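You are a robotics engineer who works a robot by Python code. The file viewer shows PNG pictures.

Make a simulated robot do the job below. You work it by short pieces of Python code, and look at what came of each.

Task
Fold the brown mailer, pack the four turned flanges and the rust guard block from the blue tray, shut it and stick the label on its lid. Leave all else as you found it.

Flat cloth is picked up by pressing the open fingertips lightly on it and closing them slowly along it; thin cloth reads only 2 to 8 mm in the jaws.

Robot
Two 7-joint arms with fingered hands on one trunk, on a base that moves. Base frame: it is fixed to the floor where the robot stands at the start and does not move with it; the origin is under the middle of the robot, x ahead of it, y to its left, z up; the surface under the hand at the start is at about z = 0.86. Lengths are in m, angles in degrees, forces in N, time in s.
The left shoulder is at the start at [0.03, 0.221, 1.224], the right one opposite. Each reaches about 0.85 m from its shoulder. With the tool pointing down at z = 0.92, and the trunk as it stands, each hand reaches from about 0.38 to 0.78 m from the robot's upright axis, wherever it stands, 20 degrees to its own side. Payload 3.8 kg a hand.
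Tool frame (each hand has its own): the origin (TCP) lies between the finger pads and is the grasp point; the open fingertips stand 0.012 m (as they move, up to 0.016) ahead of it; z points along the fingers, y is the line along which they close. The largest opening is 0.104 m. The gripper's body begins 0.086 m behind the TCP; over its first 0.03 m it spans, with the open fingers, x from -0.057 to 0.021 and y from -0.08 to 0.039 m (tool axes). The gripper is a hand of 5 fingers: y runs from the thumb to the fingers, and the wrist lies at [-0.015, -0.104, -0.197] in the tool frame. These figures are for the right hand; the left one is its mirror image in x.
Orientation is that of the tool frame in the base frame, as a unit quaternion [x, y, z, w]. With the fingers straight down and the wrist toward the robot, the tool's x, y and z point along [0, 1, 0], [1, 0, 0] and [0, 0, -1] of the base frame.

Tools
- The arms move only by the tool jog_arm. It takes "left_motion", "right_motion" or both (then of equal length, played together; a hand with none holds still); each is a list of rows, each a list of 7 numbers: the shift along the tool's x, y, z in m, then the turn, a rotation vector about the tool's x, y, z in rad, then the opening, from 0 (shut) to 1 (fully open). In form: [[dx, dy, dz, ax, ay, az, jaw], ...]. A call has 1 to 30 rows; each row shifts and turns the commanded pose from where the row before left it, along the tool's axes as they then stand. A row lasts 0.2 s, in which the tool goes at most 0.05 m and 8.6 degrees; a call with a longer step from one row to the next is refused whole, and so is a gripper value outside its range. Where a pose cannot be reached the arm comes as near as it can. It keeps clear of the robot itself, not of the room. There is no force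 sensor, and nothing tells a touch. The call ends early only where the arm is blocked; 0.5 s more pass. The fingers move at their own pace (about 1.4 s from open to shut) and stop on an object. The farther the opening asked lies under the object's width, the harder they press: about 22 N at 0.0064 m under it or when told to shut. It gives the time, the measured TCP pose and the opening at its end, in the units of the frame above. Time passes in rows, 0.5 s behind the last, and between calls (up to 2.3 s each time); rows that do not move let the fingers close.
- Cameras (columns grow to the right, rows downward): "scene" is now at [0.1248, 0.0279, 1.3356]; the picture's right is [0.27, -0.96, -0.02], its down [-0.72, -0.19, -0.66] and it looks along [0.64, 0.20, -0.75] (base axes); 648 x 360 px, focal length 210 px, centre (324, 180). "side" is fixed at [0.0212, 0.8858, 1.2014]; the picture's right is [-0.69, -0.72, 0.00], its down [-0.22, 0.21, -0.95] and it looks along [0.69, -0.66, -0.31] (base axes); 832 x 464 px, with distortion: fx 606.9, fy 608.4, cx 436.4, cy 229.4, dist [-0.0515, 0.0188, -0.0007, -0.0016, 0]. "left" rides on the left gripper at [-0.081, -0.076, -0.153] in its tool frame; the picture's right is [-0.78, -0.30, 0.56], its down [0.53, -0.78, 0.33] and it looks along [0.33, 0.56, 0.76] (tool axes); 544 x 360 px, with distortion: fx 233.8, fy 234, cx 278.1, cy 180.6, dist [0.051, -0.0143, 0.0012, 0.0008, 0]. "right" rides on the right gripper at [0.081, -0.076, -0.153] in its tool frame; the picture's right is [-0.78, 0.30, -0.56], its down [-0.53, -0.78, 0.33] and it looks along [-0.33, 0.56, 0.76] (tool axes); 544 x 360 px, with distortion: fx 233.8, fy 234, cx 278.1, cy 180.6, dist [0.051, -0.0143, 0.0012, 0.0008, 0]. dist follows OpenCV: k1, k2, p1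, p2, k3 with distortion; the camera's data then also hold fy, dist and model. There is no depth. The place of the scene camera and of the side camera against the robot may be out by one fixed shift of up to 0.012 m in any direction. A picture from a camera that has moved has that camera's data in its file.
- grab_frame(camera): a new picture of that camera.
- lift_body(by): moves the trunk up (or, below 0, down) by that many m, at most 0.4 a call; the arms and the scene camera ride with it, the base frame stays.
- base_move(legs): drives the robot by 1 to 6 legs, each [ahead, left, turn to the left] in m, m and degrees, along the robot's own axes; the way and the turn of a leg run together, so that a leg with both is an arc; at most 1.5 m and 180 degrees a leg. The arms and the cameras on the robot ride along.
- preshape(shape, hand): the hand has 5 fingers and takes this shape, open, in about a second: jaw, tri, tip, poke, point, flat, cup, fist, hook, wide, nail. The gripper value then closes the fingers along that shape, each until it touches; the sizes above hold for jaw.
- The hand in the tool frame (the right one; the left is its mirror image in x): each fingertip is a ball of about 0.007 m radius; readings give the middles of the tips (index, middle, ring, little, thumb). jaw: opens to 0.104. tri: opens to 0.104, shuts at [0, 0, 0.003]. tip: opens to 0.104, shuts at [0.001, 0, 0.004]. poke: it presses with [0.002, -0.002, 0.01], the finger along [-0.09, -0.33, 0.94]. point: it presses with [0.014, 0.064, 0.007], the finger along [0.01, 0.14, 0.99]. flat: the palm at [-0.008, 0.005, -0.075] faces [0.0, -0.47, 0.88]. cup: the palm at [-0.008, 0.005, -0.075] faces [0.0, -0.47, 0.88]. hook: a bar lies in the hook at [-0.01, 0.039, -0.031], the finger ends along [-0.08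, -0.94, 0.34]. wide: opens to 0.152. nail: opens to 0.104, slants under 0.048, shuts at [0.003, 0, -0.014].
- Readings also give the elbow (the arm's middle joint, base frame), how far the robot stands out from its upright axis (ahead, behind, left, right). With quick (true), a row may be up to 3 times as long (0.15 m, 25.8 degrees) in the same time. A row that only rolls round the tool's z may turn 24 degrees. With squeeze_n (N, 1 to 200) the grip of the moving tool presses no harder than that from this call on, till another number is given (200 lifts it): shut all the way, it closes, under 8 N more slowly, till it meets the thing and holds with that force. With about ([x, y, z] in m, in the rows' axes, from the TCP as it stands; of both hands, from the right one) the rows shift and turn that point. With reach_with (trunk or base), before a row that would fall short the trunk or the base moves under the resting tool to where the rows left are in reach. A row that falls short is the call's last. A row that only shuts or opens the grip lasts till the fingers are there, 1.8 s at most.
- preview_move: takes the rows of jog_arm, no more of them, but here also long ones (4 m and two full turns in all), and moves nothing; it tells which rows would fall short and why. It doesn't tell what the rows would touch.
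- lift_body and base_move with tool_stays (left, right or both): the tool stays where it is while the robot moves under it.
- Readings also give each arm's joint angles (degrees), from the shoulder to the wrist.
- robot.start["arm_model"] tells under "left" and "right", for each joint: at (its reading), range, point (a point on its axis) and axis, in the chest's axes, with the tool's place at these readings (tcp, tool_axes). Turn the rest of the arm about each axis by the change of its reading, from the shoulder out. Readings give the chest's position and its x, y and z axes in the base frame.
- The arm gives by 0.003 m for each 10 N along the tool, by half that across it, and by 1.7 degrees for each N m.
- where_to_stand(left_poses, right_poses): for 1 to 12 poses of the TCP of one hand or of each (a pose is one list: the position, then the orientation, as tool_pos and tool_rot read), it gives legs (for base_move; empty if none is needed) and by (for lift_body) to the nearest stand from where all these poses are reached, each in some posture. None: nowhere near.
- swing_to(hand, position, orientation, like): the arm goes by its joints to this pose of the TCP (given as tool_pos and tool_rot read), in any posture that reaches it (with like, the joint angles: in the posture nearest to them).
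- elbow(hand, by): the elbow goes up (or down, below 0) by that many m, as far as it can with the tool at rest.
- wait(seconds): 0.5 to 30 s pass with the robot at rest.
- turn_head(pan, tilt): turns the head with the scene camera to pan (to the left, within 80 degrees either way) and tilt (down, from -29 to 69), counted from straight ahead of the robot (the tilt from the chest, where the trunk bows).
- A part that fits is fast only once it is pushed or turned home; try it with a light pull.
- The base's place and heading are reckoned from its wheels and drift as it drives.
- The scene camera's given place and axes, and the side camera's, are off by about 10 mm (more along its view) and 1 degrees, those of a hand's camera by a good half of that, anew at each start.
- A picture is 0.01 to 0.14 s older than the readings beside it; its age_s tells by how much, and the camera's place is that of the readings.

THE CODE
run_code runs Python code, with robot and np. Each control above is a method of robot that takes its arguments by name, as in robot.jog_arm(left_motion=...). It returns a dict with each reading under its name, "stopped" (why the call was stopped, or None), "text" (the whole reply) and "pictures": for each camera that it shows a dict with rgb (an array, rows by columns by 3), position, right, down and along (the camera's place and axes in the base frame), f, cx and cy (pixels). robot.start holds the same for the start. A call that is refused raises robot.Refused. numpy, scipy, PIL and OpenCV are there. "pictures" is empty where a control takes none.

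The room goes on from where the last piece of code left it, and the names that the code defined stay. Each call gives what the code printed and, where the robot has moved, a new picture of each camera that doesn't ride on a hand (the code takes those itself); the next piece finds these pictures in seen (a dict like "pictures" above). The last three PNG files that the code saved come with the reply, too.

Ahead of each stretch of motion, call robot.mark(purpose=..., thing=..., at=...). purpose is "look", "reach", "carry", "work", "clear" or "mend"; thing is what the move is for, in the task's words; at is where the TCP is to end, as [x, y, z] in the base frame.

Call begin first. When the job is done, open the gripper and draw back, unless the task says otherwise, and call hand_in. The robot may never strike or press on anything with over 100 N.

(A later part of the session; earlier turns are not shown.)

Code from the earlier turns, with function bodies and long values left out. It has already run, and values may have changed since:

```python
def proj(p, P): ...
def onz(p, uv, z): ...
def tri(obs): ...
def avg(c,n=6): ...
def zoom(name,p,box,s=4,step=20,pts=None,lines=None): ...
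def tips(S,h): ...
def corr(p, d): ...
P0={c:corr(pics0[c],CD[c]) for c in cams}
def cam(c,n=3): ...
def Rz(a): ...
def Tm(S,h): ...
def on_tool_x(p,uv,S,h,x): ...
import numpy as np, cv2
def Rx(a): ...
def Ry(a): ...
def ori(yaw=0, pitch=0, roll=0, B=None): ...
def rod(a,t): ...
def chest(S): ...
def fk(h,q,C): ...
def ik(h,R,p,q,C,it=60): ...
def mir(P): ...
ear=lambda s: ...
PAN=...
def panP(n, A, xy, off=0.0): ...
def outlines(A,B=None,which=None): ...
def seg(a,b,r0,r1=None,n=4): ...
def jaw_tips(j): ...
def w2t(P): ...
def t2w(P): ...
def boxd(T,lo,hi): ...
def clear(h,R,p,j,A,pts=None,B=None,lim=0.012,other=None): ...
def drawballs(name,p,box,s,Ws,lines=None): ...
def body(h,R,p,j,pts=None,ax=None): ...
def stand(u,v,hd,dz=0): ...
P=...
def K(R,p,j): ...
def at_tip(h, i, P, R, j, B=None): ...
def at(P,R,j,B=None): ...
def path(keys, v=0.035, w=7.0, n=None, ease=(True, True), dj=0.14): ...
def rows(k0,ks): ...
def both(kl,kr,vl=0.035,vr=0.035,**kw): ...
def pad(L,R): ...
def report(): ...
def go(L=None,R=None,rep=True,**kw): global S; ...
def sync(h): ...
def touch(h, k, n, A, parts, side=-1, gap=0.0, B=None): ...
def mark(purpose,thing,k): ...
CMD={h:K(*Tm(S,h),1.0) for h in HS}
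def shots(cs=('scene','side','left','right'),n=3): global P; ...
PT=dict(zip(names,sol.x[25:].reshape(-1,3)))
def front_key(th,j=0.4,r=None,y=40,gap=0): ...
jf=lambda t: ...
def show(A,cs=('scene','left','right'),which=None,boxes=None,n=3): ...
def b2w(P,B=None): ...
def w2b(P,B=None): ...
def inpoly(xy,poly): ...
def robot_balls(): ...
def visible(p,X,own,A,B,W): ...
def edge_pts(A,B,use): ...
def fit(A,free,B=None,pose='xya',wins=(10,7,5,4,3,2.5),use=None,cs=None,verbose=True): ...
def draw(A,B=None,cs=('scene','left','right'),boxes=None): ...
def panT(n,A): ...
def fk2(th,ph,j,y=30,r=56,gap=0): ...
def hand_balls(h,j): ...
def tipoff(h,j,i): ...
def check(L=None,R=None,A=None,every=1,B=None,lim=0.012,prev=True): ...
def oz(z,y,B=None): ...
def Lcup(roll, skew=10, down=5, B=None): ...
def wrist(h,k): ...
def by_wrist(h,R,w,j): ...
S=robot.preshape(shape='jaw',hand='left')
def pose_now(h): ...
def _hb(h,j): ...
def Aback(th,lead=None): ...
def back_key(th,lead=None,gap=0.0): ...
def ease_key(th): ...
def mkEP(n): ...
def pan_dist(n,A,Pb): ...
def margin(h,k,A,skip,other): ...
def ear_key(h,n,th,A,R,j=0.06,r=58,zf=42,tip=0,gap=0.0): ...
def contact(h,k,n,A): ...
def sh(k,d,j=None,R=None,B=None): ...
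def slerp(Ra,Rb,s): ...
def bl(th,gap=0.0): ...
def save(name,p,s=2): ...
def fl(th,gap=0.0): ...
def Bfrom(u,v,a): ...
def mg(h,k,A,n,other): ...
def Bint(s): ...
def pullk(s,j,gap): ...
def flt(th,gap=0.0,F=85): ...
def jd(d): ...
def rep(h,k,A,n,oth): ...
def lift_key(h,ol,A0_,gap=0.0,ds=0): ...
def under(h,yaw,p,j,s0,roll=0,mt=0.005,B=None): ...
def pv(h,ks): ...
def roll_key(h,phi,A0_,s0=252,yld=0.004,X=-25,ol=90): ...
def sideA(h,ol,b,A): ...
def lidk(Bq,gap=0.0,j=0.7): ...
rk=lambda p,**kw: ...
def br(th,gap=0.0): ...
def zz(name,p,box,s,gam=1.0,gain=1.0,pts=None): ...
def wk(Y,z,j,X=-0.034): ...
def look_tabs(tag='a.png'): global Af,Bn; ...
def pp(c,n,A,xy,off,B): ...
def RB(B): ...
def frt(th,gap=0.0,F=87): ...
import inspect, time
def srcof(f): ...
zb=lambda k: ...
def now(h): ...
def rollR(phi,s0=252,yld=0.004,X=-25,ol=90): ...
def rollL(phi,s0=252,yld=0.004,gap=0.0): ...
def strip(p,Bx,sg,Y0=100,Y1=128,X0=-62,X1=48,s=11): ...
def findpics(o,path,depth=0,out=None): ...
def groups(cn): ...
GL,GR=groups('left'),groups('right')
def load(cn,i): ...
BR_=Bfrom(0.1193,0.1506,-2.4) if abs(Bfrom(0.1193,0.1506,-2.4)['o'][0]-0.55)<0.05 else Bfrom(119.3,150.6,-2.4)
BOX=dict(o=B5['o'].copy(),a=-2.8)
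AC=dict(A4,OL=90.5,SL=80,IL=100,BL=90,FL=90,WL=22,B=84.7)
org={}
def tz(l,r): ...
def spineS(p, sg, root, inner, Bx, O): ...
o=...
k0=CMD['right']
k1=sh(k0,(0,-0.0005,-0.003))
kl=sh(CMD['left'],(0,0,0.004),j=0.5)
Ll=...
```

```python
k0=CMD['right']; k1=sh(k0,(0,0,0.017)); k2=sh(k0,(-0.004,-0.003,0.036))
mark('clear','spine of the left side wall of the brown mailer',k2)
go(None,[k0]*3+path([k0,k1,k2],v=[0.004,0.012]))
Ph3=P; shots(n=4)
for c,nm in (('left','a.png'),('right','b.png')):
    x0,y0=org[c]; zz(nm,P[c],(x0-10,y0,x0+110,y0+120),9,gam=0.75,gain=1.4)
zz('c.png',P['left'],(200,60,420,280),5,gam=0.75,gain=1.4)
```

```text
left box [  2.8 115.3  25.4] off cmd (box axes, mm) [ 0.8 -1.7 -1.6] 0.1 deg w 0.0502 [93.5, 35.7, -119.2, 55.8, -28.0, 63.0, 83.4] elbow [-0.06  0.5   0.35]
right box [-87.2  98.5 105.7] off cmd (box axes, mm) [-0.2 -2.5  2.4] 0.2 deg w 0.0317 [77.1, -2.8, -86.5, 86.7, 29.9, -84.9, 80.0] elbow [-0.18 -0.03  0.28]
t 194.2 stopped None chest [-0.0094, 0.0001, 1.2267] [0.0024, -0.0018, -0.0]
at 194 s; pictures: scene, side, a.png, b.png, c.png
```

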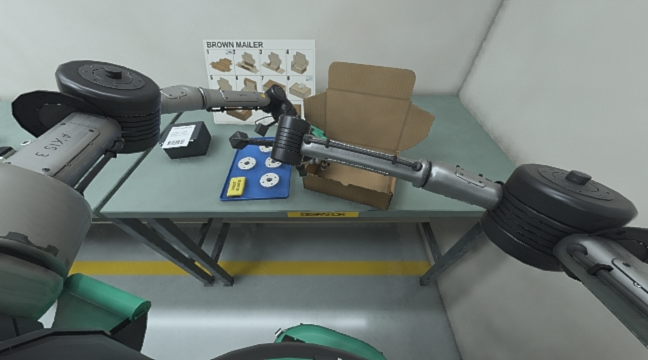

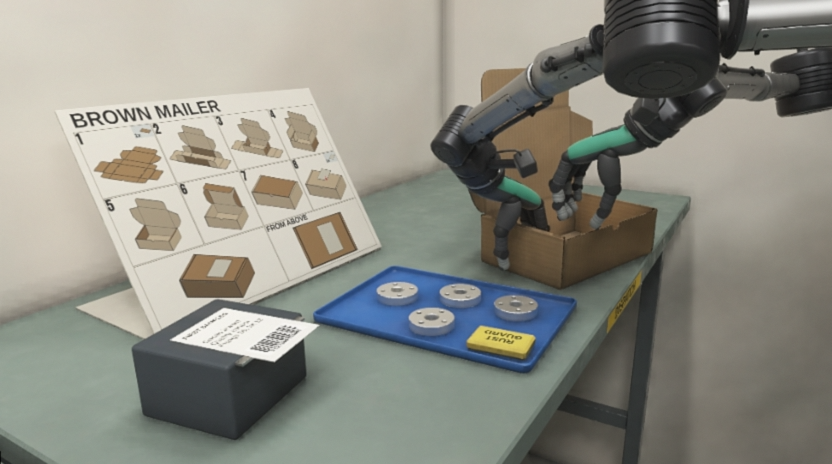

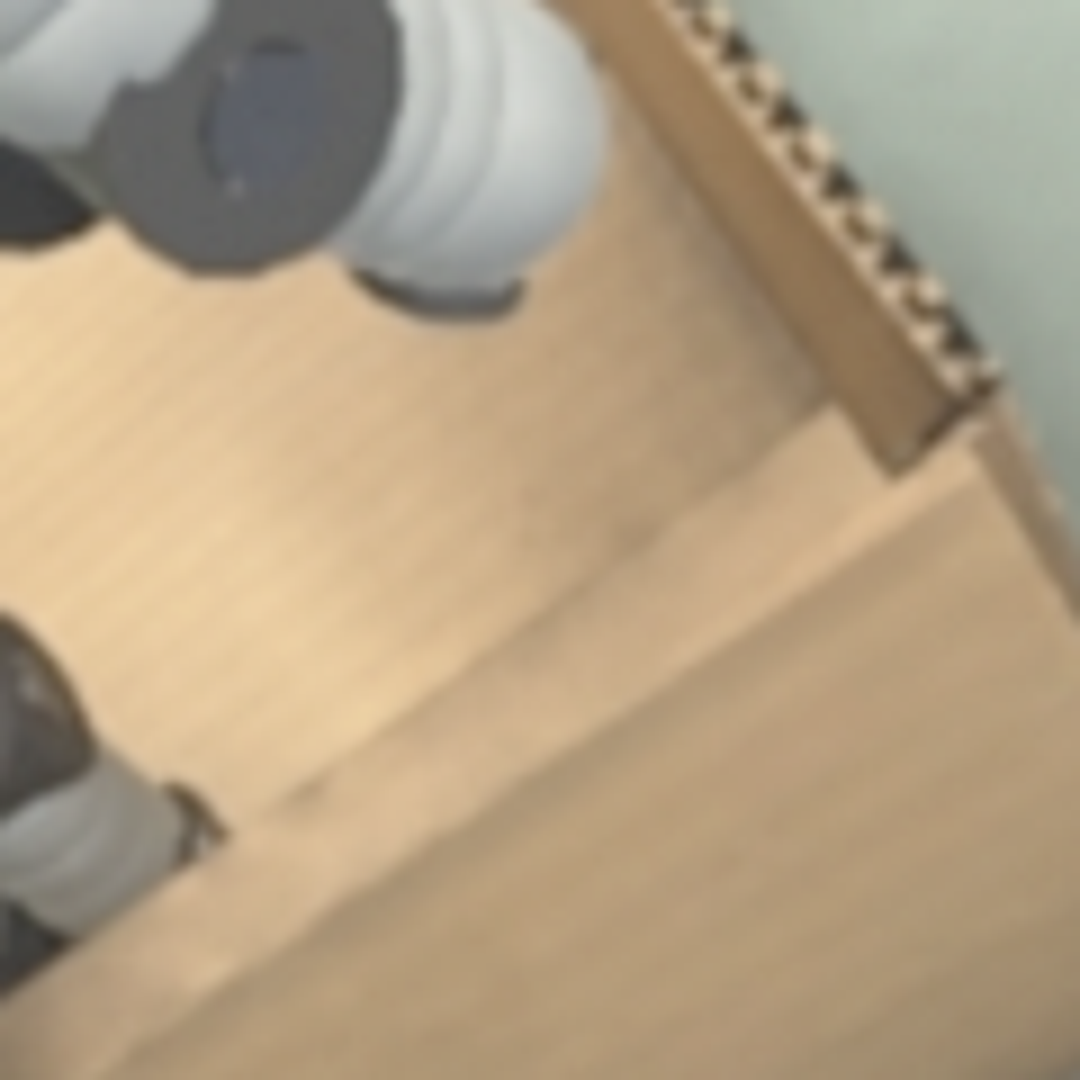

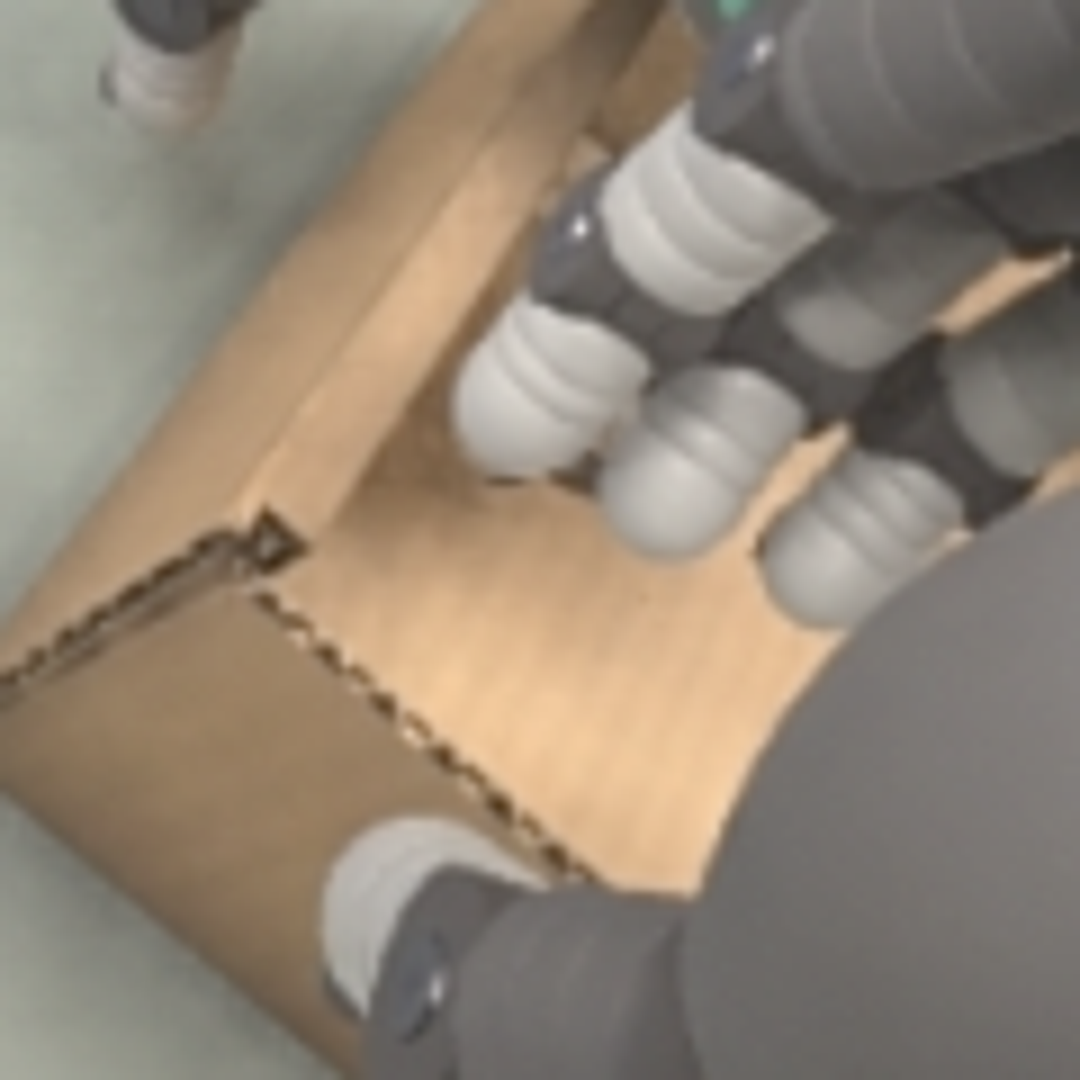

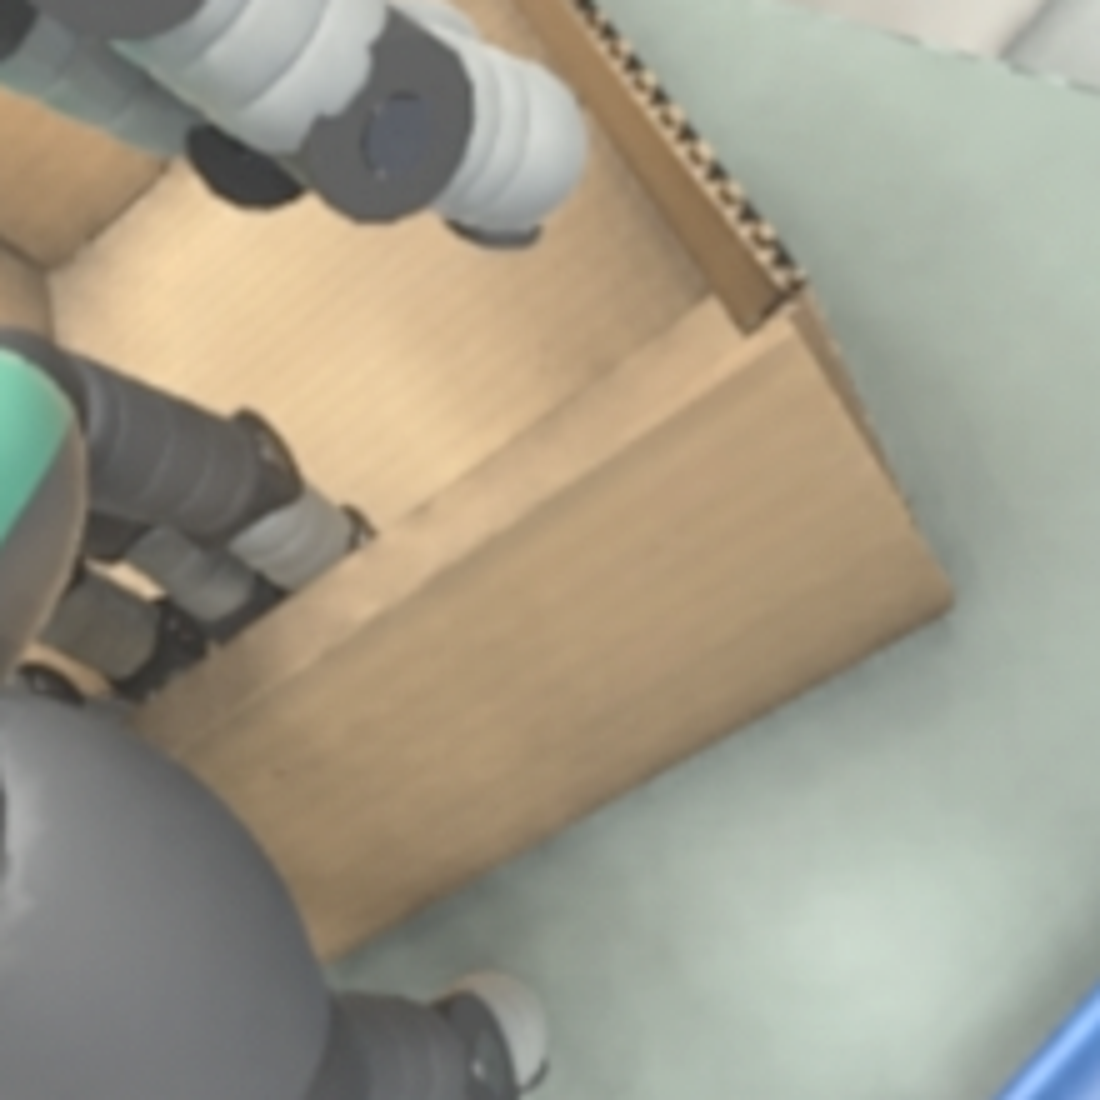

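```python
A4=dict(F=88.8,B=84.7,WL=21,BL=90,FL=90,BR=90,FR=90,OL=90,SL=98,IL=82,OR=88,SR=102,IR=78)
print({k:np.round(v,4) for k,v in PT.items()})
Pl=[('side',P['side']),('sc0',P0['scene']),('l0',P0['left']),('r0',P0['right']),('L76',load('left',76)),('L79',load('left',79)),('R79',load('right',79))]
def circ(c,r,z,n=40): t=np.linspace(0,2*np.pi,n,endpoint=False); return np.c_[c[0]+r*np.cos(t),c[1]+r*np.sin(t),np.full(n,z)]
pts=np.concatenate([circ(PT[n],0.028,z,24) for n in ('F1','F2','F3','F4') for z in (0.876,0.864)])
zz('a.png',P['side'],(360,260,560,370),6,pts=[(v,(255,0,0)) for v in proj(P['side'],pts)])
zz('b.png',P['right'],(0,0,544,360),2,pts=[(v,(255,0,0)) for v in proj(P['right'],pts)])
zz('c.png',P0['left'],(0,0,544,360),2,pts=[(v,(255,0,0)) for v in proj(P0['left'],pts)])
```

```text
{'BL': array([0.6385, 0.0923, 0.8626]), 'FL': array([0.4857, 0.0374, 0.8629]), 'BR': array([ 0.7207, -0.1341,  0.863 ]), 'FR': array([ 0.5688, -0.1893,  0.863 ]), 'ILfar': array([0.5765, 0.2374, 0.8629]), 'ILnear': array([0.4391, 0.1881, 0.8631]), 'notch': array([ 0.4682, -0.0977,  0.8629]), 'wingL': array([0.805 , 0.2132, 0.8629]), 'lidL': array([0.7108, 0.1105, 0.863 ]), 'lidR': array([ 0.7883, -0.1022,  0.8631]), 'earBL': array([0.6648, 0.1807, 0.8629]), 'sLB': array([0.6024, 0.0748, 0.8632]), 'sLF': array([0.5239, 0.0466, 0.863 ]), 'sRF': array([ 0.6041, -0.1734,  0.8629]), 'F1': array([0.6158, 0.3933, 0.8761]), 'F2': array([0.5508, 0.3366, 0.8758]), 'F3': array([0.4725, 0.3142, 0.8759]), 'F4': array([0.5195, 0.4195, 0.8759]), 'cTL': array([0.8503, 0.7146, 1.1259]), 'cTR': array([0.9415, 0.3077, 1.1259]), 'cBR': array([0.8   , 0.2724, 0.8648]), 'labNL': array([0.4558, 0.6637, 0.9355]), 'labFL': array([0.5584, 0.7153, 0.9363]), 'labFR': array([0.5917, 0.6465, 0.9363]), 'earFL':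 array([0.409 , 0.0878, 0.863 ])}
at 194 s; pictures: a.png, b.png, c.png
```

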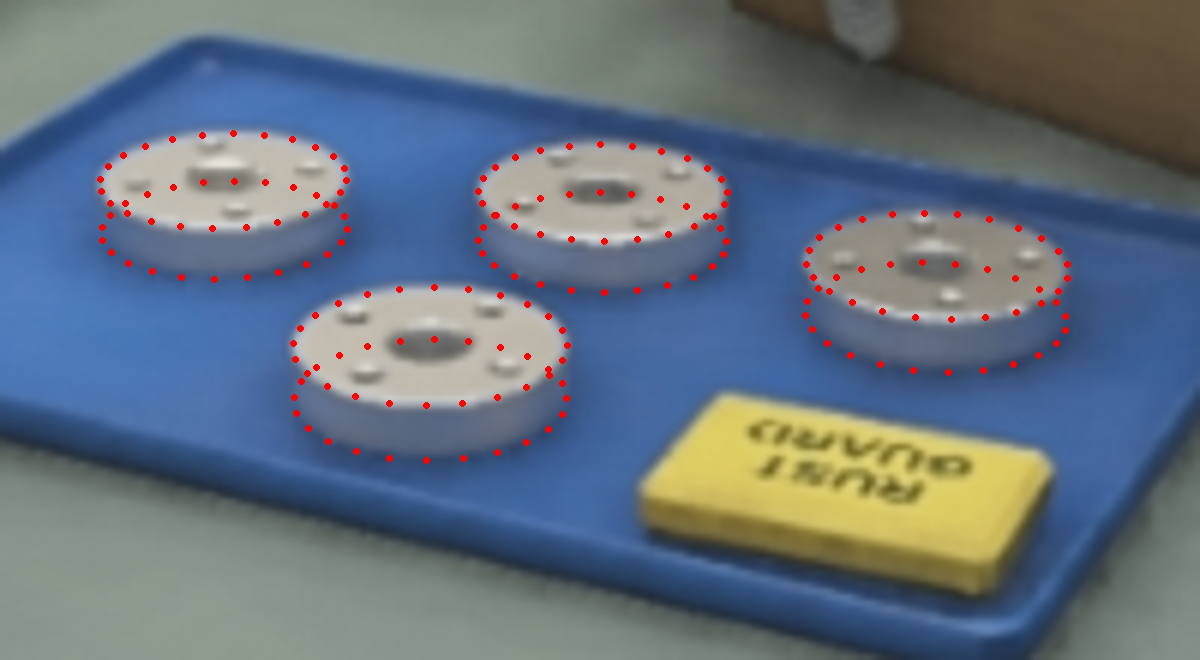

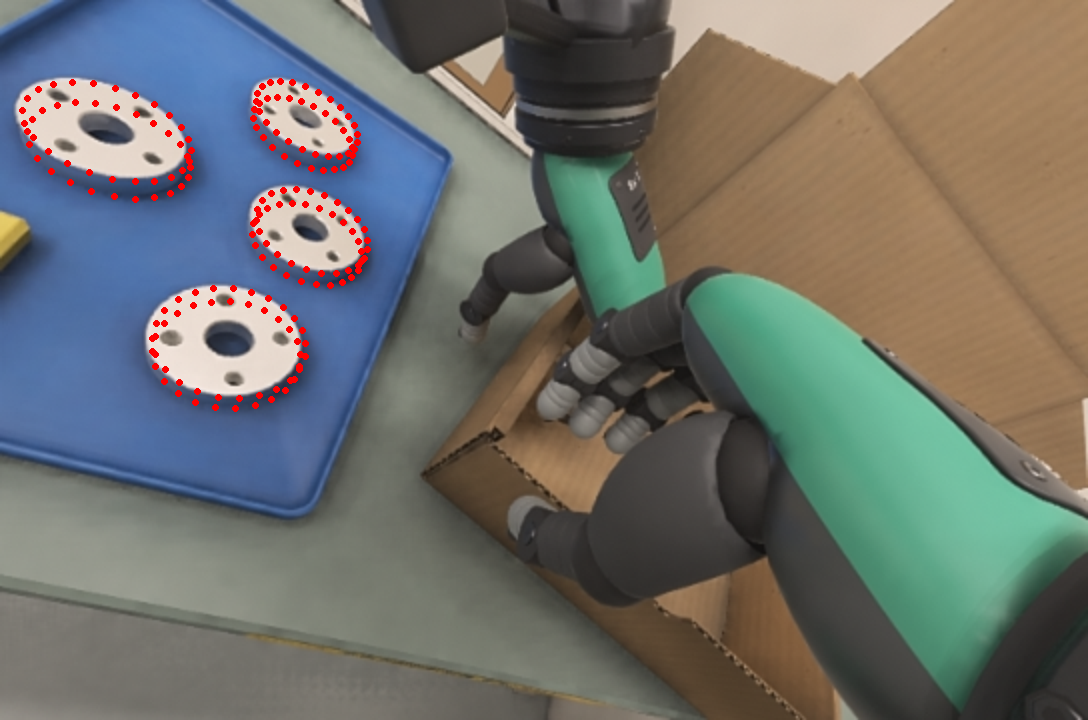

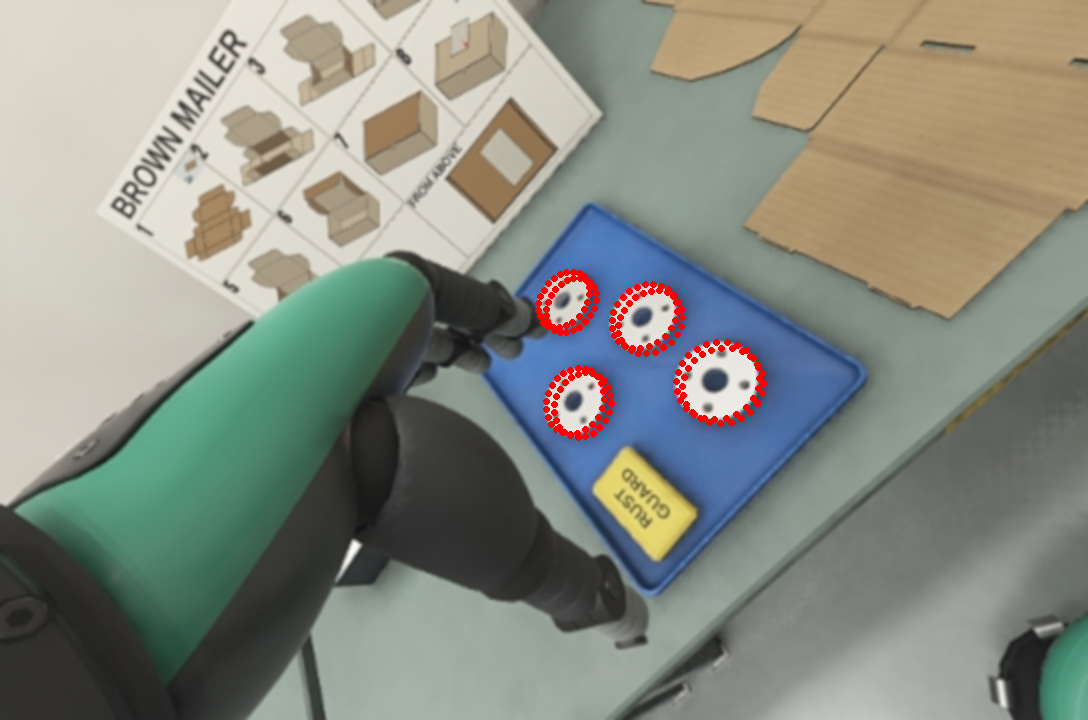

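```python
Ps=cam('side',8); Pside=Ps
zoom('a.png',Ps,(450,305,560,380),10,step=10)
zoom('b.png',P0['left'],(285,210,375,305),11,step=10)
# best earlier views of the block from the hand cameras
cand=[]
for cn,Gs in (('left',GL),('right',GR)):
    for i,g_ in enumerate(Gs):
        d=g_[-1][1]; v=np.array([0.425,0.40,0.876])-d['position']; z=v@d['along']; x=v@d['right']/z*234+278; y=v@d['down']/z*234+180
        if z>0 and 30<x<514 and 30<y<330: cand.append((round(z,3),cn,i,round(x),round(y),np.round(d['position'],2).tolist()))
print(sorted(cand)[:14])
```

```text
[(np.float64(0.337), 'left', 0, 316, 251, [0.33, 0.28, 1.2]), (np.float64(0.337), 'left', 1, 316, 251, [0.33, 0.28, 1.2]), (np.float64(0.337), 'left', 2, 316, 251, [0.33, 0.28, 1.2]), (np.float64(0.378), 'left', 33, 101, 289, [0.24, -0.06, 0.99]), (np.float64(0.394), 'left', 36, 110, 284, [0.23, -0.06, 0.98]), (np.float64(0.455), 'right', 68, 48, 85, [0.29, -0.24, 0.76]), (np.float64(0.535), 'right', 69, 225, 92, [0.42, -0.16, 1.05]), (np.float64(0.549), 'right', 66, 276, 113, [0.46, -0.16, 1.0]), (np.float64(0.549), 'right', 67, 276, 113, [0.46, -0.16, 1.0])]
at 194 s; pictures: a.png, b.png
```

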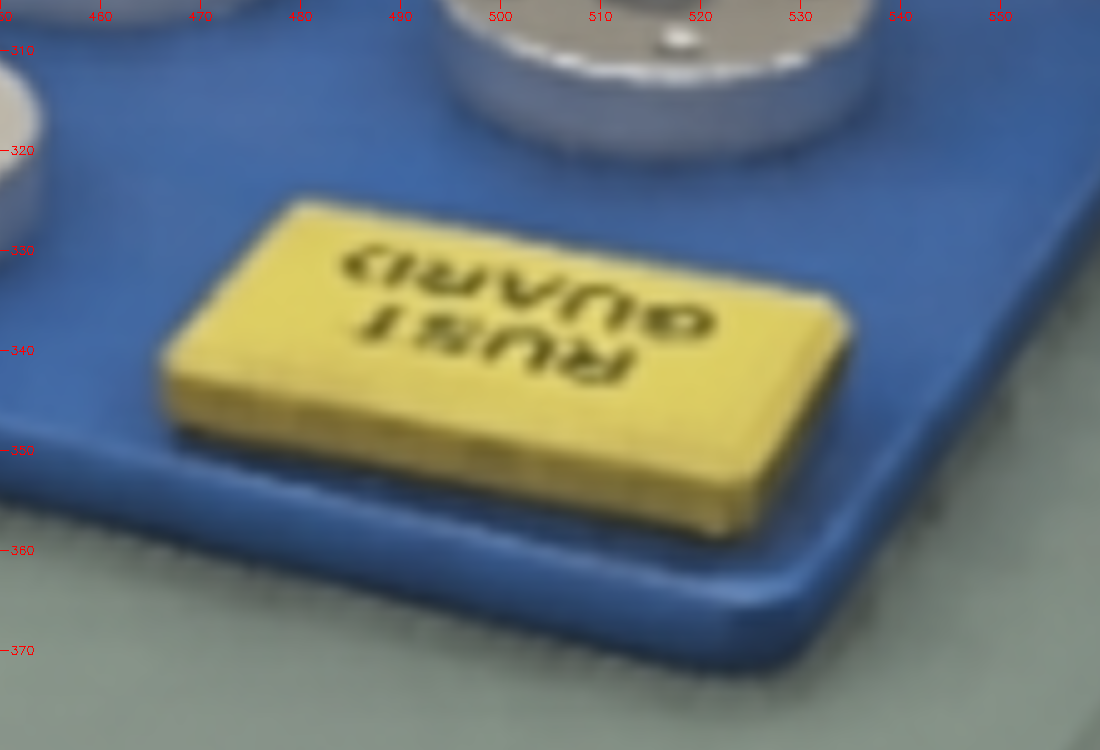

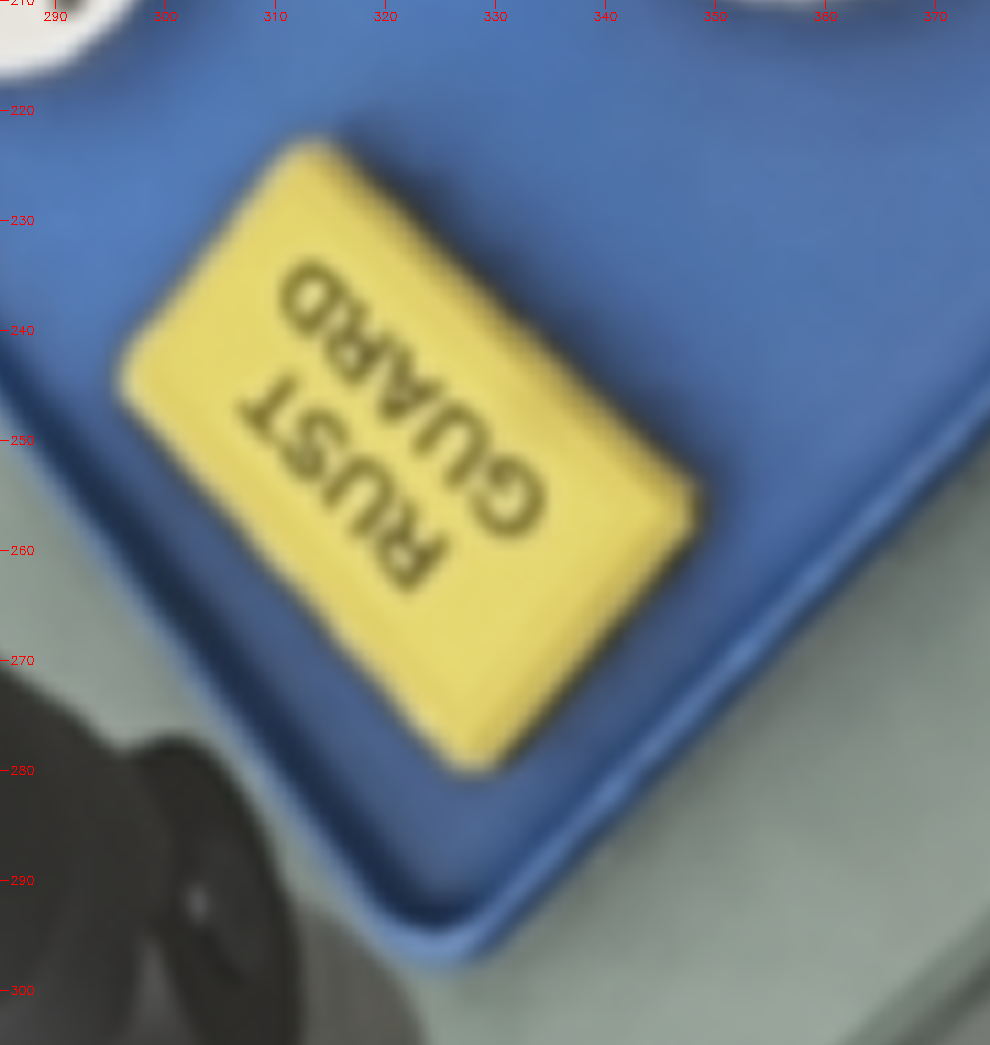

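```python
l0=P0['left']
def T2(us,ul): 
    o=tri([(Ps,np.array(us,float)),(l0,np.array(ul,float))]); return o[0],np.round(np.concatenate(o[1]),1)
for nm,us,ul in [('far-left',(466,341.5),(295,244)),('near-left',(524.5,354.5),(328,281.5)),('near-right',(535.5,337),(349.5,256)),('far-right',(479.5,325.5),(313.5,221)),('rim corner',(526,364.5),(324.5,296)),('text R',(510,342.5),(323,261.5))]:
    X,e=T2(us,ul); print(nm,X.round(4),(w2t(X)*1000).round(1),e)
for z in (0.872,0.874):
    print(z,'rim left top',[(w2t(onz(l0,np.array(u,float),z))*1000).round(1) for u in [(286,248),(300,268),(318,292)]],'front',[(w2t(onz(l0,np.array(u,float),z))*1000).round(1) for u in [(335,288),(352,270.5),(374,247)]])
    print(z,'rim side view',[(w2t(onz(Ps,np.array(u,float),z))*1000).round(1) for u in [(451,347),(490,355.5),(520,363)]])
print('block bottom',[(w2t(onz(Ps,np.array(u,float),0.864))*1000).round(1) for u in [(469,348.5),(522,359)]])
for n in ('F1','F2','F3','F4'): print(n,(w2t(PT[n])*1000).round(1))
for u in [(295,102),(433,187),(325,297),(241,186)]: print((w2t(onz(l0,np.array(u,float),0.873))*1000).round(1))
```

```text
far-left [0.448  0.4334 0.8744] [116.9 515.4  13.6] [-0.3 -0.2  0.2  0.2]
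near-left [0.3839 0.4078 0.8729] [ 48.3 508.5  12.1] [-0. -0.  0.  0.]
near-right [0.4005 0.3665 0.8732] [ 52.8 464.3  12.4] [ 0.1  0.  -0.  -0. ]
far-right [0.465  0.3919 0.8742] [121.9 470.9  13.4] [-0.2 -0.1  0.1  0.1]
rim corner [0.3709 0.421  0.871 ] [ 39.4 524.8  10.2] [ 0.3  0.1 -0.2 -0.2]
text R [0.4084 0.4024 0.8761] [ 70.4 496.6  15.3] [ 0.4  0.2 -0.3 -0.2]
0.872 rim left top [array([[124.4, 532.3,  11.2]]), array([[ 87.1, 531.3,  11.2]]), array([[ 47.6, 528.8,  11.2]])] front [array([[ 37.2, 506.3,  11.2]]), array([[ 38.7, 474.3,  11.2]]), array([[ 41.3, 433.5,  11.2]])]
0.872 rim side view [array([[127. , 531.5,  11.2]]), array([[ 80.7, 527.6,  11.2]]), array([[ 45.9, 526.6,  11.2]])]
0.874 rim left top [array([[123.5, 531.4,  13.2]]), array([[ 86.4, 530.4,  13.2]]), array([[ 47.1, 527.9,  13.2]])] front [array([[ 36.8, 505.6,  13.2]]), array([[ 38.2, 473.8,  13.2]]), array([[ 40.8, 433.3,  13.2]])]
0.874 rim side view [array([[125.2, 534.8,  13.2]]), array([[ 79.2, 530.9,  13.2]]), array([[ 44.6, 530. ,  13.2]])]
block bottom [array([[114.7, 511.3,   3.2]]), array([[ 52.7, 504. ,   3.2]])]
F1 [267.2 430.7  15.3]
F2 [189.1 394.1  15. ]
F3 [107.6 394.1  15.1]
F4 [181.9 482.4  15.1]
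[[325.5 348.2  12.2]]
[[ 46.2 335.   12.2]]
[[ 37.3 524.1  12.2]]
[[285.9 538.5  12.2]]
at 194 s; pictures: none, as the robot has not moved
```

```python
print(PAN['WR'],PAN['T'],PAN['lid'],PAN['F'])
FZ=0.864
RIM=[t2w(np.array([u,v,0.0095]))for u,v in [(0.3245,0.3495),(0.047,0.3365),(0.0385,0.528),(0.316,0.541)]]
RIM=[np.ravel(r) for r in RIM]
BLK=dict(c=np.array([0.4244,0.3999,0.870]),a=21.6,h=np.array([0.035,0.0222,0.006]))
def segd(W,a,b):
    d=b-a; t=np.clip((W-a)@d/(d@d),0,1); return np.linalg.norm(W-a-t[:,None]*d,axis=1)
def cyld(W,c,z0):
    r=np.linalg.norm(W[:,:2]-c[:2],axis=1)-0.028; z=np.abs(W[:,2]-z0-0.006)-0.006
    return np.hypot(np.maximum(r,0),np.maximum(z,0))+np.minimum(np.maximum(r,z),0)
def blkd(W,Bk=BLK): return boxd((W-Bk['c'])@Rz(Bk['a']),-Bk['h'],Bk['h'])
def trayclear(k,others,js=(None,)):
    best=(1,'')
    for j_ in js:
        W,lab=body('left',k[0],k[1],k[2] if j_ is None else j_); D={'rim':np.min([segd(W[:,:3],RIM[i],RIM[(i+1)%4]) for i in range(4)],0)-0.002}
        for n in others: D[n]=blkd(W[:,:3]) if n=='blk' else cyld(W[:,:3],PT[n],FZ)
        for n,d in D.items():
            d=d-W[:,3]; i=d.argmin()
            if d[i]<best[0]: best=(round(float(d[i]),4),n+'/'+lab[i])
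    return best
def gripk(c,yaw,j,z0,B=None,pit=1):
    R=ori(yaw,pit,0,B); p=np.array([c[0],c[1],z0+0.0125])-R[:,0]*0.002
    return K(R,p,j)
for n,oth in [('F3',['F1','F2','F4','blk']),('F2',['F1','F4','blk']),('F4',['F1','blk']),('F1',['blk'])]:
    print(n,[(y,trayclear(gripk(PT[n],y,0.70,FZ),oth,(None,0.54))) for y in range(-100,-20,10)])
for j_ in (0.54,0.6,0.7): print(j_,[(tipoff('left',j_,i)*1000).round(1).tolist() for i in range(5)])
```

```text
('lid', (0, -111.5), (-1, 0), [(156.5, -111.5), (159, -123), (167, -138), (181, -153), (200, -167), (222, -178.5), (280, -178.5), (303, -111.5)]) ('lid', (310, 0), (0, -1), [(310, -108), (360, -107), (373, -102), (378, -89), (378, 89), (373, 102), (360, 107), (310, 108)]) ('B', (154.5, 0), (0, -1), [(154.5, -111.5), (310, -111.5), (310, 111.5), (154.5, 111.5)]) ('base', (-79.5, 0), (0, 1), [(-79.5, -120.5), (-155, -120.5), (-155, 120.5), (-79.5, 120.5)])
F3 [(-100, (-0.0012, 'rim/ring_tip')), (-90, (-0.001, 'rim/ring_tip')), (-80, (0.0003, 'rim/ring_tip')), (-70, (0.0025, 'rim/middle_tip')), (-60, (0.0026, 'rim/index_tip')), (-50, (0.003, 'rim/index_tip')), (-40, (0.0046, 'rim/index_tip')), (-30, (0.0019, 'F2/ring_tip'))]
F2 [(-100, (-0.002, 'rim/ring_tip')), (-90, (-0.002, 'rim/ring_tip')), (-80, (-0.0018, 'rim/middle_tip')), (-70, (-0.0012, 'rim/middle_tip')), (-60, (-0.0009, 'rim/index_tip')), (-50, (-0.0005, 'rim/index_tip')), (-40, (0.001, 'rim/index_tip')), (-30, (0.0038, 'rim/index_tip'))]
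F4 [(-100, (0.0043, 'rim/thumb_tip')), (-90, (0.0014, 'rim/thumb_tip')), (-80, (-0.0004, 'rim/thumb_tip')), (-70, (-0.0008, 'rim/thumb_tip')), (-60, (-0.0001, 'rim/thumb_tip')), (-50, (0.0019, 'rim/thumb_tip')), (-40, (0.0052, 'rim/thumb_tip')), (-30, (0.0096, 'rim/thumb_tip'))]
F1 [(-100, (0.0228, 'rim/thumb_tip')), (-90, (0.0248, 'rim/ring_tip')), (-80, (0.0217, 'rim/little_tip')), (-70, (0.0175, 'rim/little_tip')), (-60, (0.0136, 'rim/ring_tip')), (-50, (0.0076, 'rim/ring_tip')), (-40, (0.003, 'rim/ring_tip')), (-30, (0.0001, 'rim/ring_tip'))]
0.54 [[-6.0, 34.8, 3.2], [11.0, 35.1, 3.8], [27.5, 36.1, 0.0], [42.5, 35.4, -15.8], [-0.0, -35.5, 2.3]]
0.6 [[-6.0, 37.9, 3.1], [11.0, 38.2, 3.8], [27.6, 39.2, 0.0], [42.6, 38.2, -16.2], [-0.0, -38.6, 2.2]]
0.7 [[-6.0, 43.0, 3.0], [11.0, 43.4, 3.8], [27.7, 44.4, 0.0], [42.7, 42.9, -16.9], [-0.0, -43.7, 2.1]]
at 194 s; pictures: none, as the robot has not moved
```

```python
for n,oth in [('F3',['F1','F2','F4','blk']),('F3',['F1','F4','blk']),('F2',['F1','F4','blk']),('F2',['F1','F3','blk']),('F4',['F1','F2','F3','blk']),('F4',['F1','blk']),('F1',['F2','F3','F4'])]:
    print(n,oth,[(y,round(trayclear(gripk(PT[n],y,0.68,FZ),oth,(None,0.54))[0]*1000)) for y in range(-130,40,10)])
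def boxclear(k,items,js,A=None):
    A=A or A4; best=(1,'')
    for j_ in js:
        W,lab=body('left',k[0],k[1],j_); Pb=w2b(W[:,:3]); D={n:pan_dist(n,A,Pb) for n in PAN if n!='base'}
        for i,c in enumerate(items): D['it%d'%i]=cyld(Pb,np.array(c),0)
        for n,d in D.items():
            d=d-W[:,3]; i=d.argmin()
            if d[i]<best[0]: best=(round(float(d[i]),4),n+'/'+lab[i])
    return best
DST=[(-0.030,-0.038),(0.029,-0.038),(-0.030,0.038),(0.029,0.038)]
for i,c in enumerate(DST):
    print(c,[(y,boxclear(gripk(b2w((c[0],c[1],0)),y,0.6,0.863),DST[:i],(0.54,0.62))) for y in (-110,-100,-90,-80,-70)])
```

```text
F3 ['F1', 'F2', 'F4', 'blk'] [(-130, 4), (-120, 1), (-110, 0), (-100, -1), (-90, 0), (-80, 1), (-70, 4), (-60, 4), (-50, 4), (-40, 6), (-30, 2), (-20, -2), (-10, -4), (0, -1), (10, 3), (20, 5), (30, 4)]
F3 ['F1', 'F4', 'blk'] [(-130, 4), (-120, 1), (-110, 0), (-100, -1), (-90, 0), (-80, 1), (-70, 4), (-60, 4), (-50, 4), (-40, 6), (-30, 8), (-20, 12), (-10, 16), (0, 13), (10, 11), (20, 11), (30, 12)]
F2 ['F1', 'F4', 'blk'] [(-130, 1), (-120, -1), (-110, -2), (-100, -2), (-90, -2), (-80, -1), (-70, 0), (-60, 0), (-50, 0), (-40, 2), (-30, 4), (-20, 8), (-10, 10), (0, 4), (10, 1), (20, 2), (30, 6)]
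F2 ['F1', 'F3', 'blk'] [(-130, 1), (-120, -1), (-110, -2), (-100, -2), (-90, -2), (-80, -1), (-70, 0), (-60, 0), (-50, 0), (-40, 2), (-30, 4), (-20, 8), (-10, 10), (0, 4), (10, 1), (20, 2), (30, 5)]
F4 ['F1', 'F2', 'F3', 'blk'] [(-130, 13), (-120, 12), (-110, 6), (-100, 4), (-90, 2), (-80, 1), (-70, 0), (-60, 1), (-50, 3), (-40, 6), (-30, 10), (-20, 16), (-10, 16), (0, 13), (10, 11), (20, 10), (30, 10)]
F4 ['F1', 'blk'] [(-130, 13), (-120, 14), (-110, 9), (-100, 5), (-90, 2), (-80, 1), (-70, 0), (-60, 1), (-50, 3), (-40, 6), (-30, 10), (-20, 16), (-10, 16), (0, 13), (10, 11), (20, 10), (30, 10)]
F1 ['F2', 'F3', 'F4'] [(-130, 8), (-120, 9), (-110, 11), (-100, 16), (-90, 22), (-80, 22), (-70, 18), (-60, 14), (-50, 8), (-40, 3), (-30, 0), (-20, -1), (-10, -1), (0, -1), (10, 0), (20, 2), (30, 2)]
(-0.03, -0.038) [(-110, (0.0183, 'IR/ring')), (-100, (0.0206, 'IR/ring')), (-90, (0.0228, 'IR/middle')), (-80, (0.025, 'IR/middle')), (-70, (0.0207, 'F/thumb'))]
(0.029, -0.038) [(-110, (-0.0253, 'lid/wrist')), (-100, (-0.0079, 'lid/wrist')), (-90, (0.0046, 'B/little_tip')), (-80, (-0.0015, 'B/little_tip')), (-70, (-0.0062, 'B/little_tip'))]
(-0.03, 0.038) [(-110, (-0.0036, 'it0/ring_tip')), (-100, (0.0008, 'it0/middle_tip')), (-90, (0.0028, 'it0/middle_tip')), (-80, (0.0012, 'it0/index_tip')), (-70, (0.0021, 'it0/index_tip'))]
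(0.029, 0.038) [(-110, (-0.0349, 'WL/wrist')), (-100, (-0.0212, 'WL/wrist')), (-90, (-0.0054, 'WL/wrist')), (-80, (-0.0015, 'B/little_tip')), (-70, (-0.0062, 'B/little_tip'))]
at 194 s; pictures: none, as the robot has not moved
```

```python
from scipy.optimize import differential_evolution, minimize
# hand balls in box axes about the grasp centre, per yaw and opening
def hb(yaw,j):
    k=gripk(b2w((0,0,0)),yaw,j,0.863); W,lab=body('left',*k); return np.c_[w2b(W[:,:3]),W[:,3]]
YW=np.arange(-110,21,5); HB={(y,j_):hb(y,j_) for y in YW for j_ in (0.42,0.49,0.54,0.61,0.68,0.75)}
from scipy.interpolate import RegularGridInterpolator as RGI
gx=np.arange(-0.05,0.051,0.005); gy=np.arange(-0.09,0.091,0.005)
PN=[n for n in PAN if n not in('base','FL','FR','BL','BR')]
def wallmap(y,js):
    W=np.concatenate([HB[(y,j_)] for j_ in js]); XX,YY=np.meshgrid(gx,gy,indexing='ij')
    Pq=(W[None,:,:3]+np.c_[XX.ravel(),YY.ravel(),np.zeros(XX.size)][:,None,:]).reshape(-1,3)
    d=np.min([pan_dist(n,A4,Pq) for n in PN],0).reshape(XX.size,-1)-W[None,:,3]
    return d.min(1).reshape(XX.shape)
t0=time.time(); WM={y:wallmap(y,(0.61,)) for y in YW[::2]}; print(time.time()-t0)
for y in YW[::2]:
    m=WM[y]>0.006; ii=np.argwhere(m)
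    if len(ii): print(y,'X',gx[ii[:,0]].min().round(3),gx[ii[:,0]].max().round(3),'Y',gy[ii[:,1]].min().round(3),gy[ii[:,1]].max().round(3),m.sum())
print('   '+' '.join('%3d'%round(v*1000) for v in gx[::2]))
best=np.max([WM[y] for y in WM],0)
for jy in range(len(gy)-1,-1,-2): print('%3d'%round(gy[jy]*1000),' '.join('%3d'%round(best[ix,jy]*1000) for ix in range(0,len(gx),2)))
```

```text
7.528874158859253
-110 X -0.04 -0.005 Y -0.05 0.055 156
-100 X -0.045 0.015 Y -0.05 0.055 253
-90 X -0.05 0.025 Y -0.05 0.055 335
-80 X -0.05 0.02 Y -0.055 0.055 345
-70 X -0.04 0.015 Y -0.06 0.06 300
-60 X -0.035 0.01 Y -0.065 0.065 270
-50 X -0.03 0.01 Y -0.065 0.07 252
-40 X -0.025 0.01 Y -0.07 0.075 240
-30 X -0.025 0.01 Y -0.075 0.075 248
-20 X -0.02 0.015 Y -0.08 0.07 248
-10 X -0.02 0.015 Y -0.085 0.06 240
0 X -0.02 0.02 Y -0.09 0.055 270
10 X -0.02 0.02 Y -0.085 0.05 252
20 X -0.025 0.025 Y -0.08 0.045 286
   -50 -40 -30 -20 -10   0  10  20  30  40  50
 90  -8  -8  -4  -4  -4  -4  -4  -4  -8  -7  -9
 80  -7  -3   2   5   5   5   5   1  -7  -9 -10
 70  -2   2   7  12  14  14  11   3  -4  -8 -10
 60   6   8  12  17  22  21  13   6  -1  -7 -10
 50  12  16  18  22  27  23  16   9   3  -7 -10
 40  12  22  26  28  30  26  19  13   3  -7 -10
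 30  12  22  32  36  36  29  23  13   3  -7 -10
 20  12  22  32  41  37  33  23  13   3  -7 -10
 10  12  22  32  42  41  33  23  13   4  -6 -10
  0  12  22  32  42  43  33  23  14   4  -6 -10
-10  12  22  32  42  43  33  23  14   4  -6 -10
-20  12  22  32  41  41  33  23  14   4  -6 -10
-30  12  22  31  33  33  33  23  14   4  -6 -10
-40  12  21  23  27  30  33  23  14   4  -6 -10
-50  11  13  17  21  26  33  23  13   4  -6 -10
-60   3   7  11  16  23  29  23  13   3  -6 -10
-70  -3   1   6  13  21  27  19  13   3  -7 -10
-80  -6  -4   3  11  19  19  17   9   3  -7 -10
-90  -6  -7   1   9   9   9   9   7  -1  -7 -10
at 194 s; pictures: none, as the robot has not moved
```

```python
YS=YW[::2]; WI=RGI((YS,gx,gy),np.array([WM[y] for y in YS]),bounds_error=False,fill_value=-0.05)
Hf=np.concatenate([HB[(0,j_)] for j_ in (0.54,0.61)]); Hf=Hf[Hf[:,2]-Hf[:,3]<0.02]
Hk=np.concatenate([HB[(0,j_)] for j_ in (0.42,0.49)]); Hk=Hk[Hk[:,2]-Hk[:,3]<0.02]
def score(x,bpos,verbose=False):
    x=x.reshape(5,3); m=[]
    m+=list(WI(np.c_[x[:,2],x[:,0],x[:,1]])-0.002)
    cb=x[bpos]; Bk=dict(c=np.array([cb[0],cb[1],0.006]),a=cb[2]+90,h=BLK['h'])
    for i in range(5):
        H=Hk if i==bpos else Hf; W=H[:,:3]@Rz(x[i,2]).T+[x[i,0],x[i,1],0]
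        if i==bpos:
            cs=np.array([[sx*0.035,sy*0.0222,0] for sx in(-1,1) for sy in(-1,1)])@Rz(Bk['a']).T+Bk['c']
            m+=[cs[:,0].min()+0.066,0.080-cs[:,0].max(),0.104-np.abs(cs[:,1]).max()]
        else: m+=[x[i,0]-0.028+0.066,0.104-abs(x[i,1])-0.028]
        for k_ in range(i):
            d=blkd(W,Bk) if k_==bpos else cyld(W,x[k_],0)
            m.append((d-H[:,3]).min())
            if k_==bpos: m.append(blkd(np.array([[x[i,0],x[i,1],0.006]]),Bk)[0]-0.028)
            elif i==bpos: m.append(blkd(np.array([[x[k_,0],x[k_,1],0.006]]),Bk)[0]-0.028)
            else: m.append(np.hypot(*(x[i,:2]-x[k_,:2]))-0.056)
    m=np.array(m)
    return m.min() if verbose else -(m.min()-0.02*np.maximum(0.006-m,0).sum())
t0=time.time(); RES=[]
for bpos in (4,0):
    o=differential_evolution(score,[(-0.045,0.03),(-0.085,0.08),(-100,20)]*5,args=(bpos,),maxiter=120,popsize=6,seed=1,polish=False,tol=0,recombination=0.9,mutation=(0.4,0.8))
    print(bpos,round(score(o.x,bpos,True)*1000,1),(o.x.reshape(5,3)*[1000,1000,1]).round(0).tolist(),time.time()-t0); RES.append(o.x)
```

```text
4 2.5 [[28.0, -74.0, 20.0], [28.0, 14.0, -90.0], [17.0, 72.0, -20.0], [-35.0, 45.0, -98.0], [-28.0, -30.0, -28.0]] 21.215721368789673
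0 -5.9 [[-27.0, 16.0, -36.0], [28.0, -70.0, 20.0], [15.0, 70.0, -20.0], [-32.0, -59.0, -52.0], [25.0, -8.0, 20.0]] 42.326194047927856
at 194 s; pictures: none, as the robot has not moved
```

```python
def score4(x,verbose=False):
    x=x.reshape(4,3); m=list(WI(np.c_[x[:,2],x[:,0],x[:,1]])-0.002)
    for i in range(4):
        W=Hf[:,:3]@Rz(x[i,2]).T+[x[i,0],x[i,1],0]
        m+=[x[i,0]-0.028+0.068,0.098-abs(x[i,1])-0.028]
        for k_ in range(i):
            m.append((cyld(W,x[k_],0)-Hf[:,3]).min()); m.append(np.hypot(*(x[i,:2]-x[k_,:2]))-0.056)
    m=np.array(m)
    return m.min() if verbose else -(m.min()-0.02*np.maximum(0.009-m,0).sum())+2e-6*np.abs(x[:,2]-[-45,-20,-20,-80]).sum()
RES=[]
for sd in (1,2,3):
    o=differential_evolution(score4,[(-0.045,0.03),(-0.08,0.08),(-100,0)]*4,maxiter=150,popsize=7,seed=sd,polish=False,tol=0,recombination=0.9,mutation=(0.4,0.8))
    print(round(score4(o.x,True)*1000,1),(o.x.reshape(4,3)*[1000,1000,1]).round(0).tolist()); RES.append(o.x)
```

```text
6.9 [[14.0, 63.0, -20.0], [-33.0, -62.0, -60.0], [25.0, -37.0, -90.0], [-33.0, 21.0, -56.0]]
7.4 [[13.0, 63.0, -20.0], [-33.0, 19.0, -57.0], [18.0, -21.0, -0.0], [-30.0, -63.0, -50.0]]
4.1 [[-36.0, -26.0, -63.0], [26.0, 13.0, -90.0], [-32.0, 66.0, -50.0], [15.0, -58.0, -76.0]]
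at 194 s; pictures: none, as the robot has not moved
```

```python
A5,B5=fit(A4,['F','B','OR','OL','WL'],B=BOX,wins=(6,5,4,3,2.5,2))
BOX=dict(o=B5['o'].copy(),a=float(B5['a']))
JOB=[('F4',-20,(0.014,0.062,-20)),('F3',-42,(-0.033,-0.062,-60)),('F1',-85,(0.025,-0.037,-90)),('F2',-15,(-0.033,0.021,-56))]
up=lambda k,d,j=None: K(k[0],k[1]+[0,0,d],k[2] if j is None else j)
kg=gripk(PT['F4'],-20,0.70,FZ-0.0015)
LKs=[CMD['left'],at((0.001,0.118,0.085),ori(-88,2),0.52),at((-0.008,0.150,0.112),ori(-76,2),0.58),at((-0.030,0.265,0.098),ori(-42,1),0.68),up(kg,0.045)]
L1=path(LKs,v=[0.022,0.03,0.04,0.03])
RKs=[CMD['right'],at((-0.095,0.050,0.118),ori(28,5),0.3),at((-0.075,-0.030,0.112),ori(58,8),0.35),at((-0.060,-0.075,0.105),ori(70,14),0.4)]
R1=path(RKs,v=0.03,n=len(L1))
print(len(L1)); check(L1,R1,A4,lim=0.015)
```

```text
fit table [118.8 147.    2.2] a -3.4 p 0.0 r 0.0 F=88.2(0.2) B=84.2(0.1) OR=85.7(0.6) OL=89.7(0.2) WL=22.9(1.8) n [259, 378, 181, 274] med 0.47
14
0 l [  0. 119.  38.] j0.50 [  95.   37. -118.   58.  -30.   63.   86.]  OTHER/palm 26
0 r [-90.  95. 106.] j0.30 [ 77.  -1. -87.  89.  31. -84.  79.]  OTHER/middle 26
1 l [  1. 118.  58.] j0.51 [  97.   38. -117.   60.  -32.   64.   88.]  OTHER/palm 29
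1 r [-93.  81. 111.] j0.30 [ 78.   3. -86.  93.  33. -82.  75.]  OTHER/middle 29
2 l [  1. 118.  78.] j0.52 [  99.   40. -116.   62.  -34.   65.   92.]  OTHER/index 34
2 r [-95.  65. 116.] j0.30 [ 78.   8. -85.  98.  35. -79.  71.]  OTHER/middle 34
3 l [ -1. 124.  97.] j0.54 [ 101.   42. -116.   66.  -35.   64.   96.]  
3 r [-95.  50. 118.] j0.30 [ 78.  12. -85. 101.  38. -76.  66.]  
4 l [ -7. 147. 112.] j0.58 [ 104.   49. -116.   73.  -38.   59.  104.]  
4 r [-94.  37. 118.] j0.30 [ 79.  16. -85. 103.  40. -72.  61.]  
5 l [-12. 168. 111.] j0.60 [ 105.   54. -117.   77.  -41.   56.  110.]  
5 r [-91.  24. 117.] j0.31 [ 79.  20. -84. 105.  42. -68.  56.]  
6 l [-16. 191. 110.] j0.63 [ 106.   58. -118.   80.  -44.   52.  115.]  
6 r [-88.  13. 116.] j0.31 [ 78.  24. -84. 106.  45. -63.  49.]  
7 l [-20. 215. 107.] j0.65 [ 107.   62. -118.   82.  -48.   49.  121.]  
7 r [-85.   1. 115.] j0.32 [ 78.  27. -84. 107.  49. -59.  43.]  
8 l [-25. 239. 103.] j0.67 [ 108.   65. -119.   84.  -52.   47.  128.]  
8 r [-81. -11. 114.] j0.33 [ 78.  30. -84. 107.  53. -54.  35.]  
9 l [-29. 263.  98.] j0.68 [ 108.   69. -119.   86.  -56.   44.  134.]  
9 r [-77. -24. 113.] j0.34 [ 78.  33. -84. 107.  58. -50.  27.]  
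10 l [-35. 285.  91.] j0.69 [ 108.   72. -120.   87.  -61.   41.  141.]  
10 r [-73. -38. 111.] j0.36 [ 78.  36. -84. 106.  65. -46.  17.]  
11 l [-42. 307.  78.] j0.70 [ 107.   75. -120.   89.  -66.   38.  148.]  
11 r [-67. -54. 109.] j0.37 [ 77.  40. -84. 106.  72. -42.   6.]  
12 l [-49. 326.  64.] j0.70 [ 106.   77. -120.   89.  -71.   35.  154.]  
12 r [-63. -67. 106.] j0.39 [ 76.  42. -83. 105.  80. -39.  -5.]  
13 l [-52. 335.  57.] j0.70 [ 104.   78. -120.   90.  -73.   34.  158.]  
13 r [-60. -75. 105.] j0.40 [ 75.  44. -82. 104.  85. -38. -12.]  
every row is in reach
at 194 s; pictures: scene, side
```

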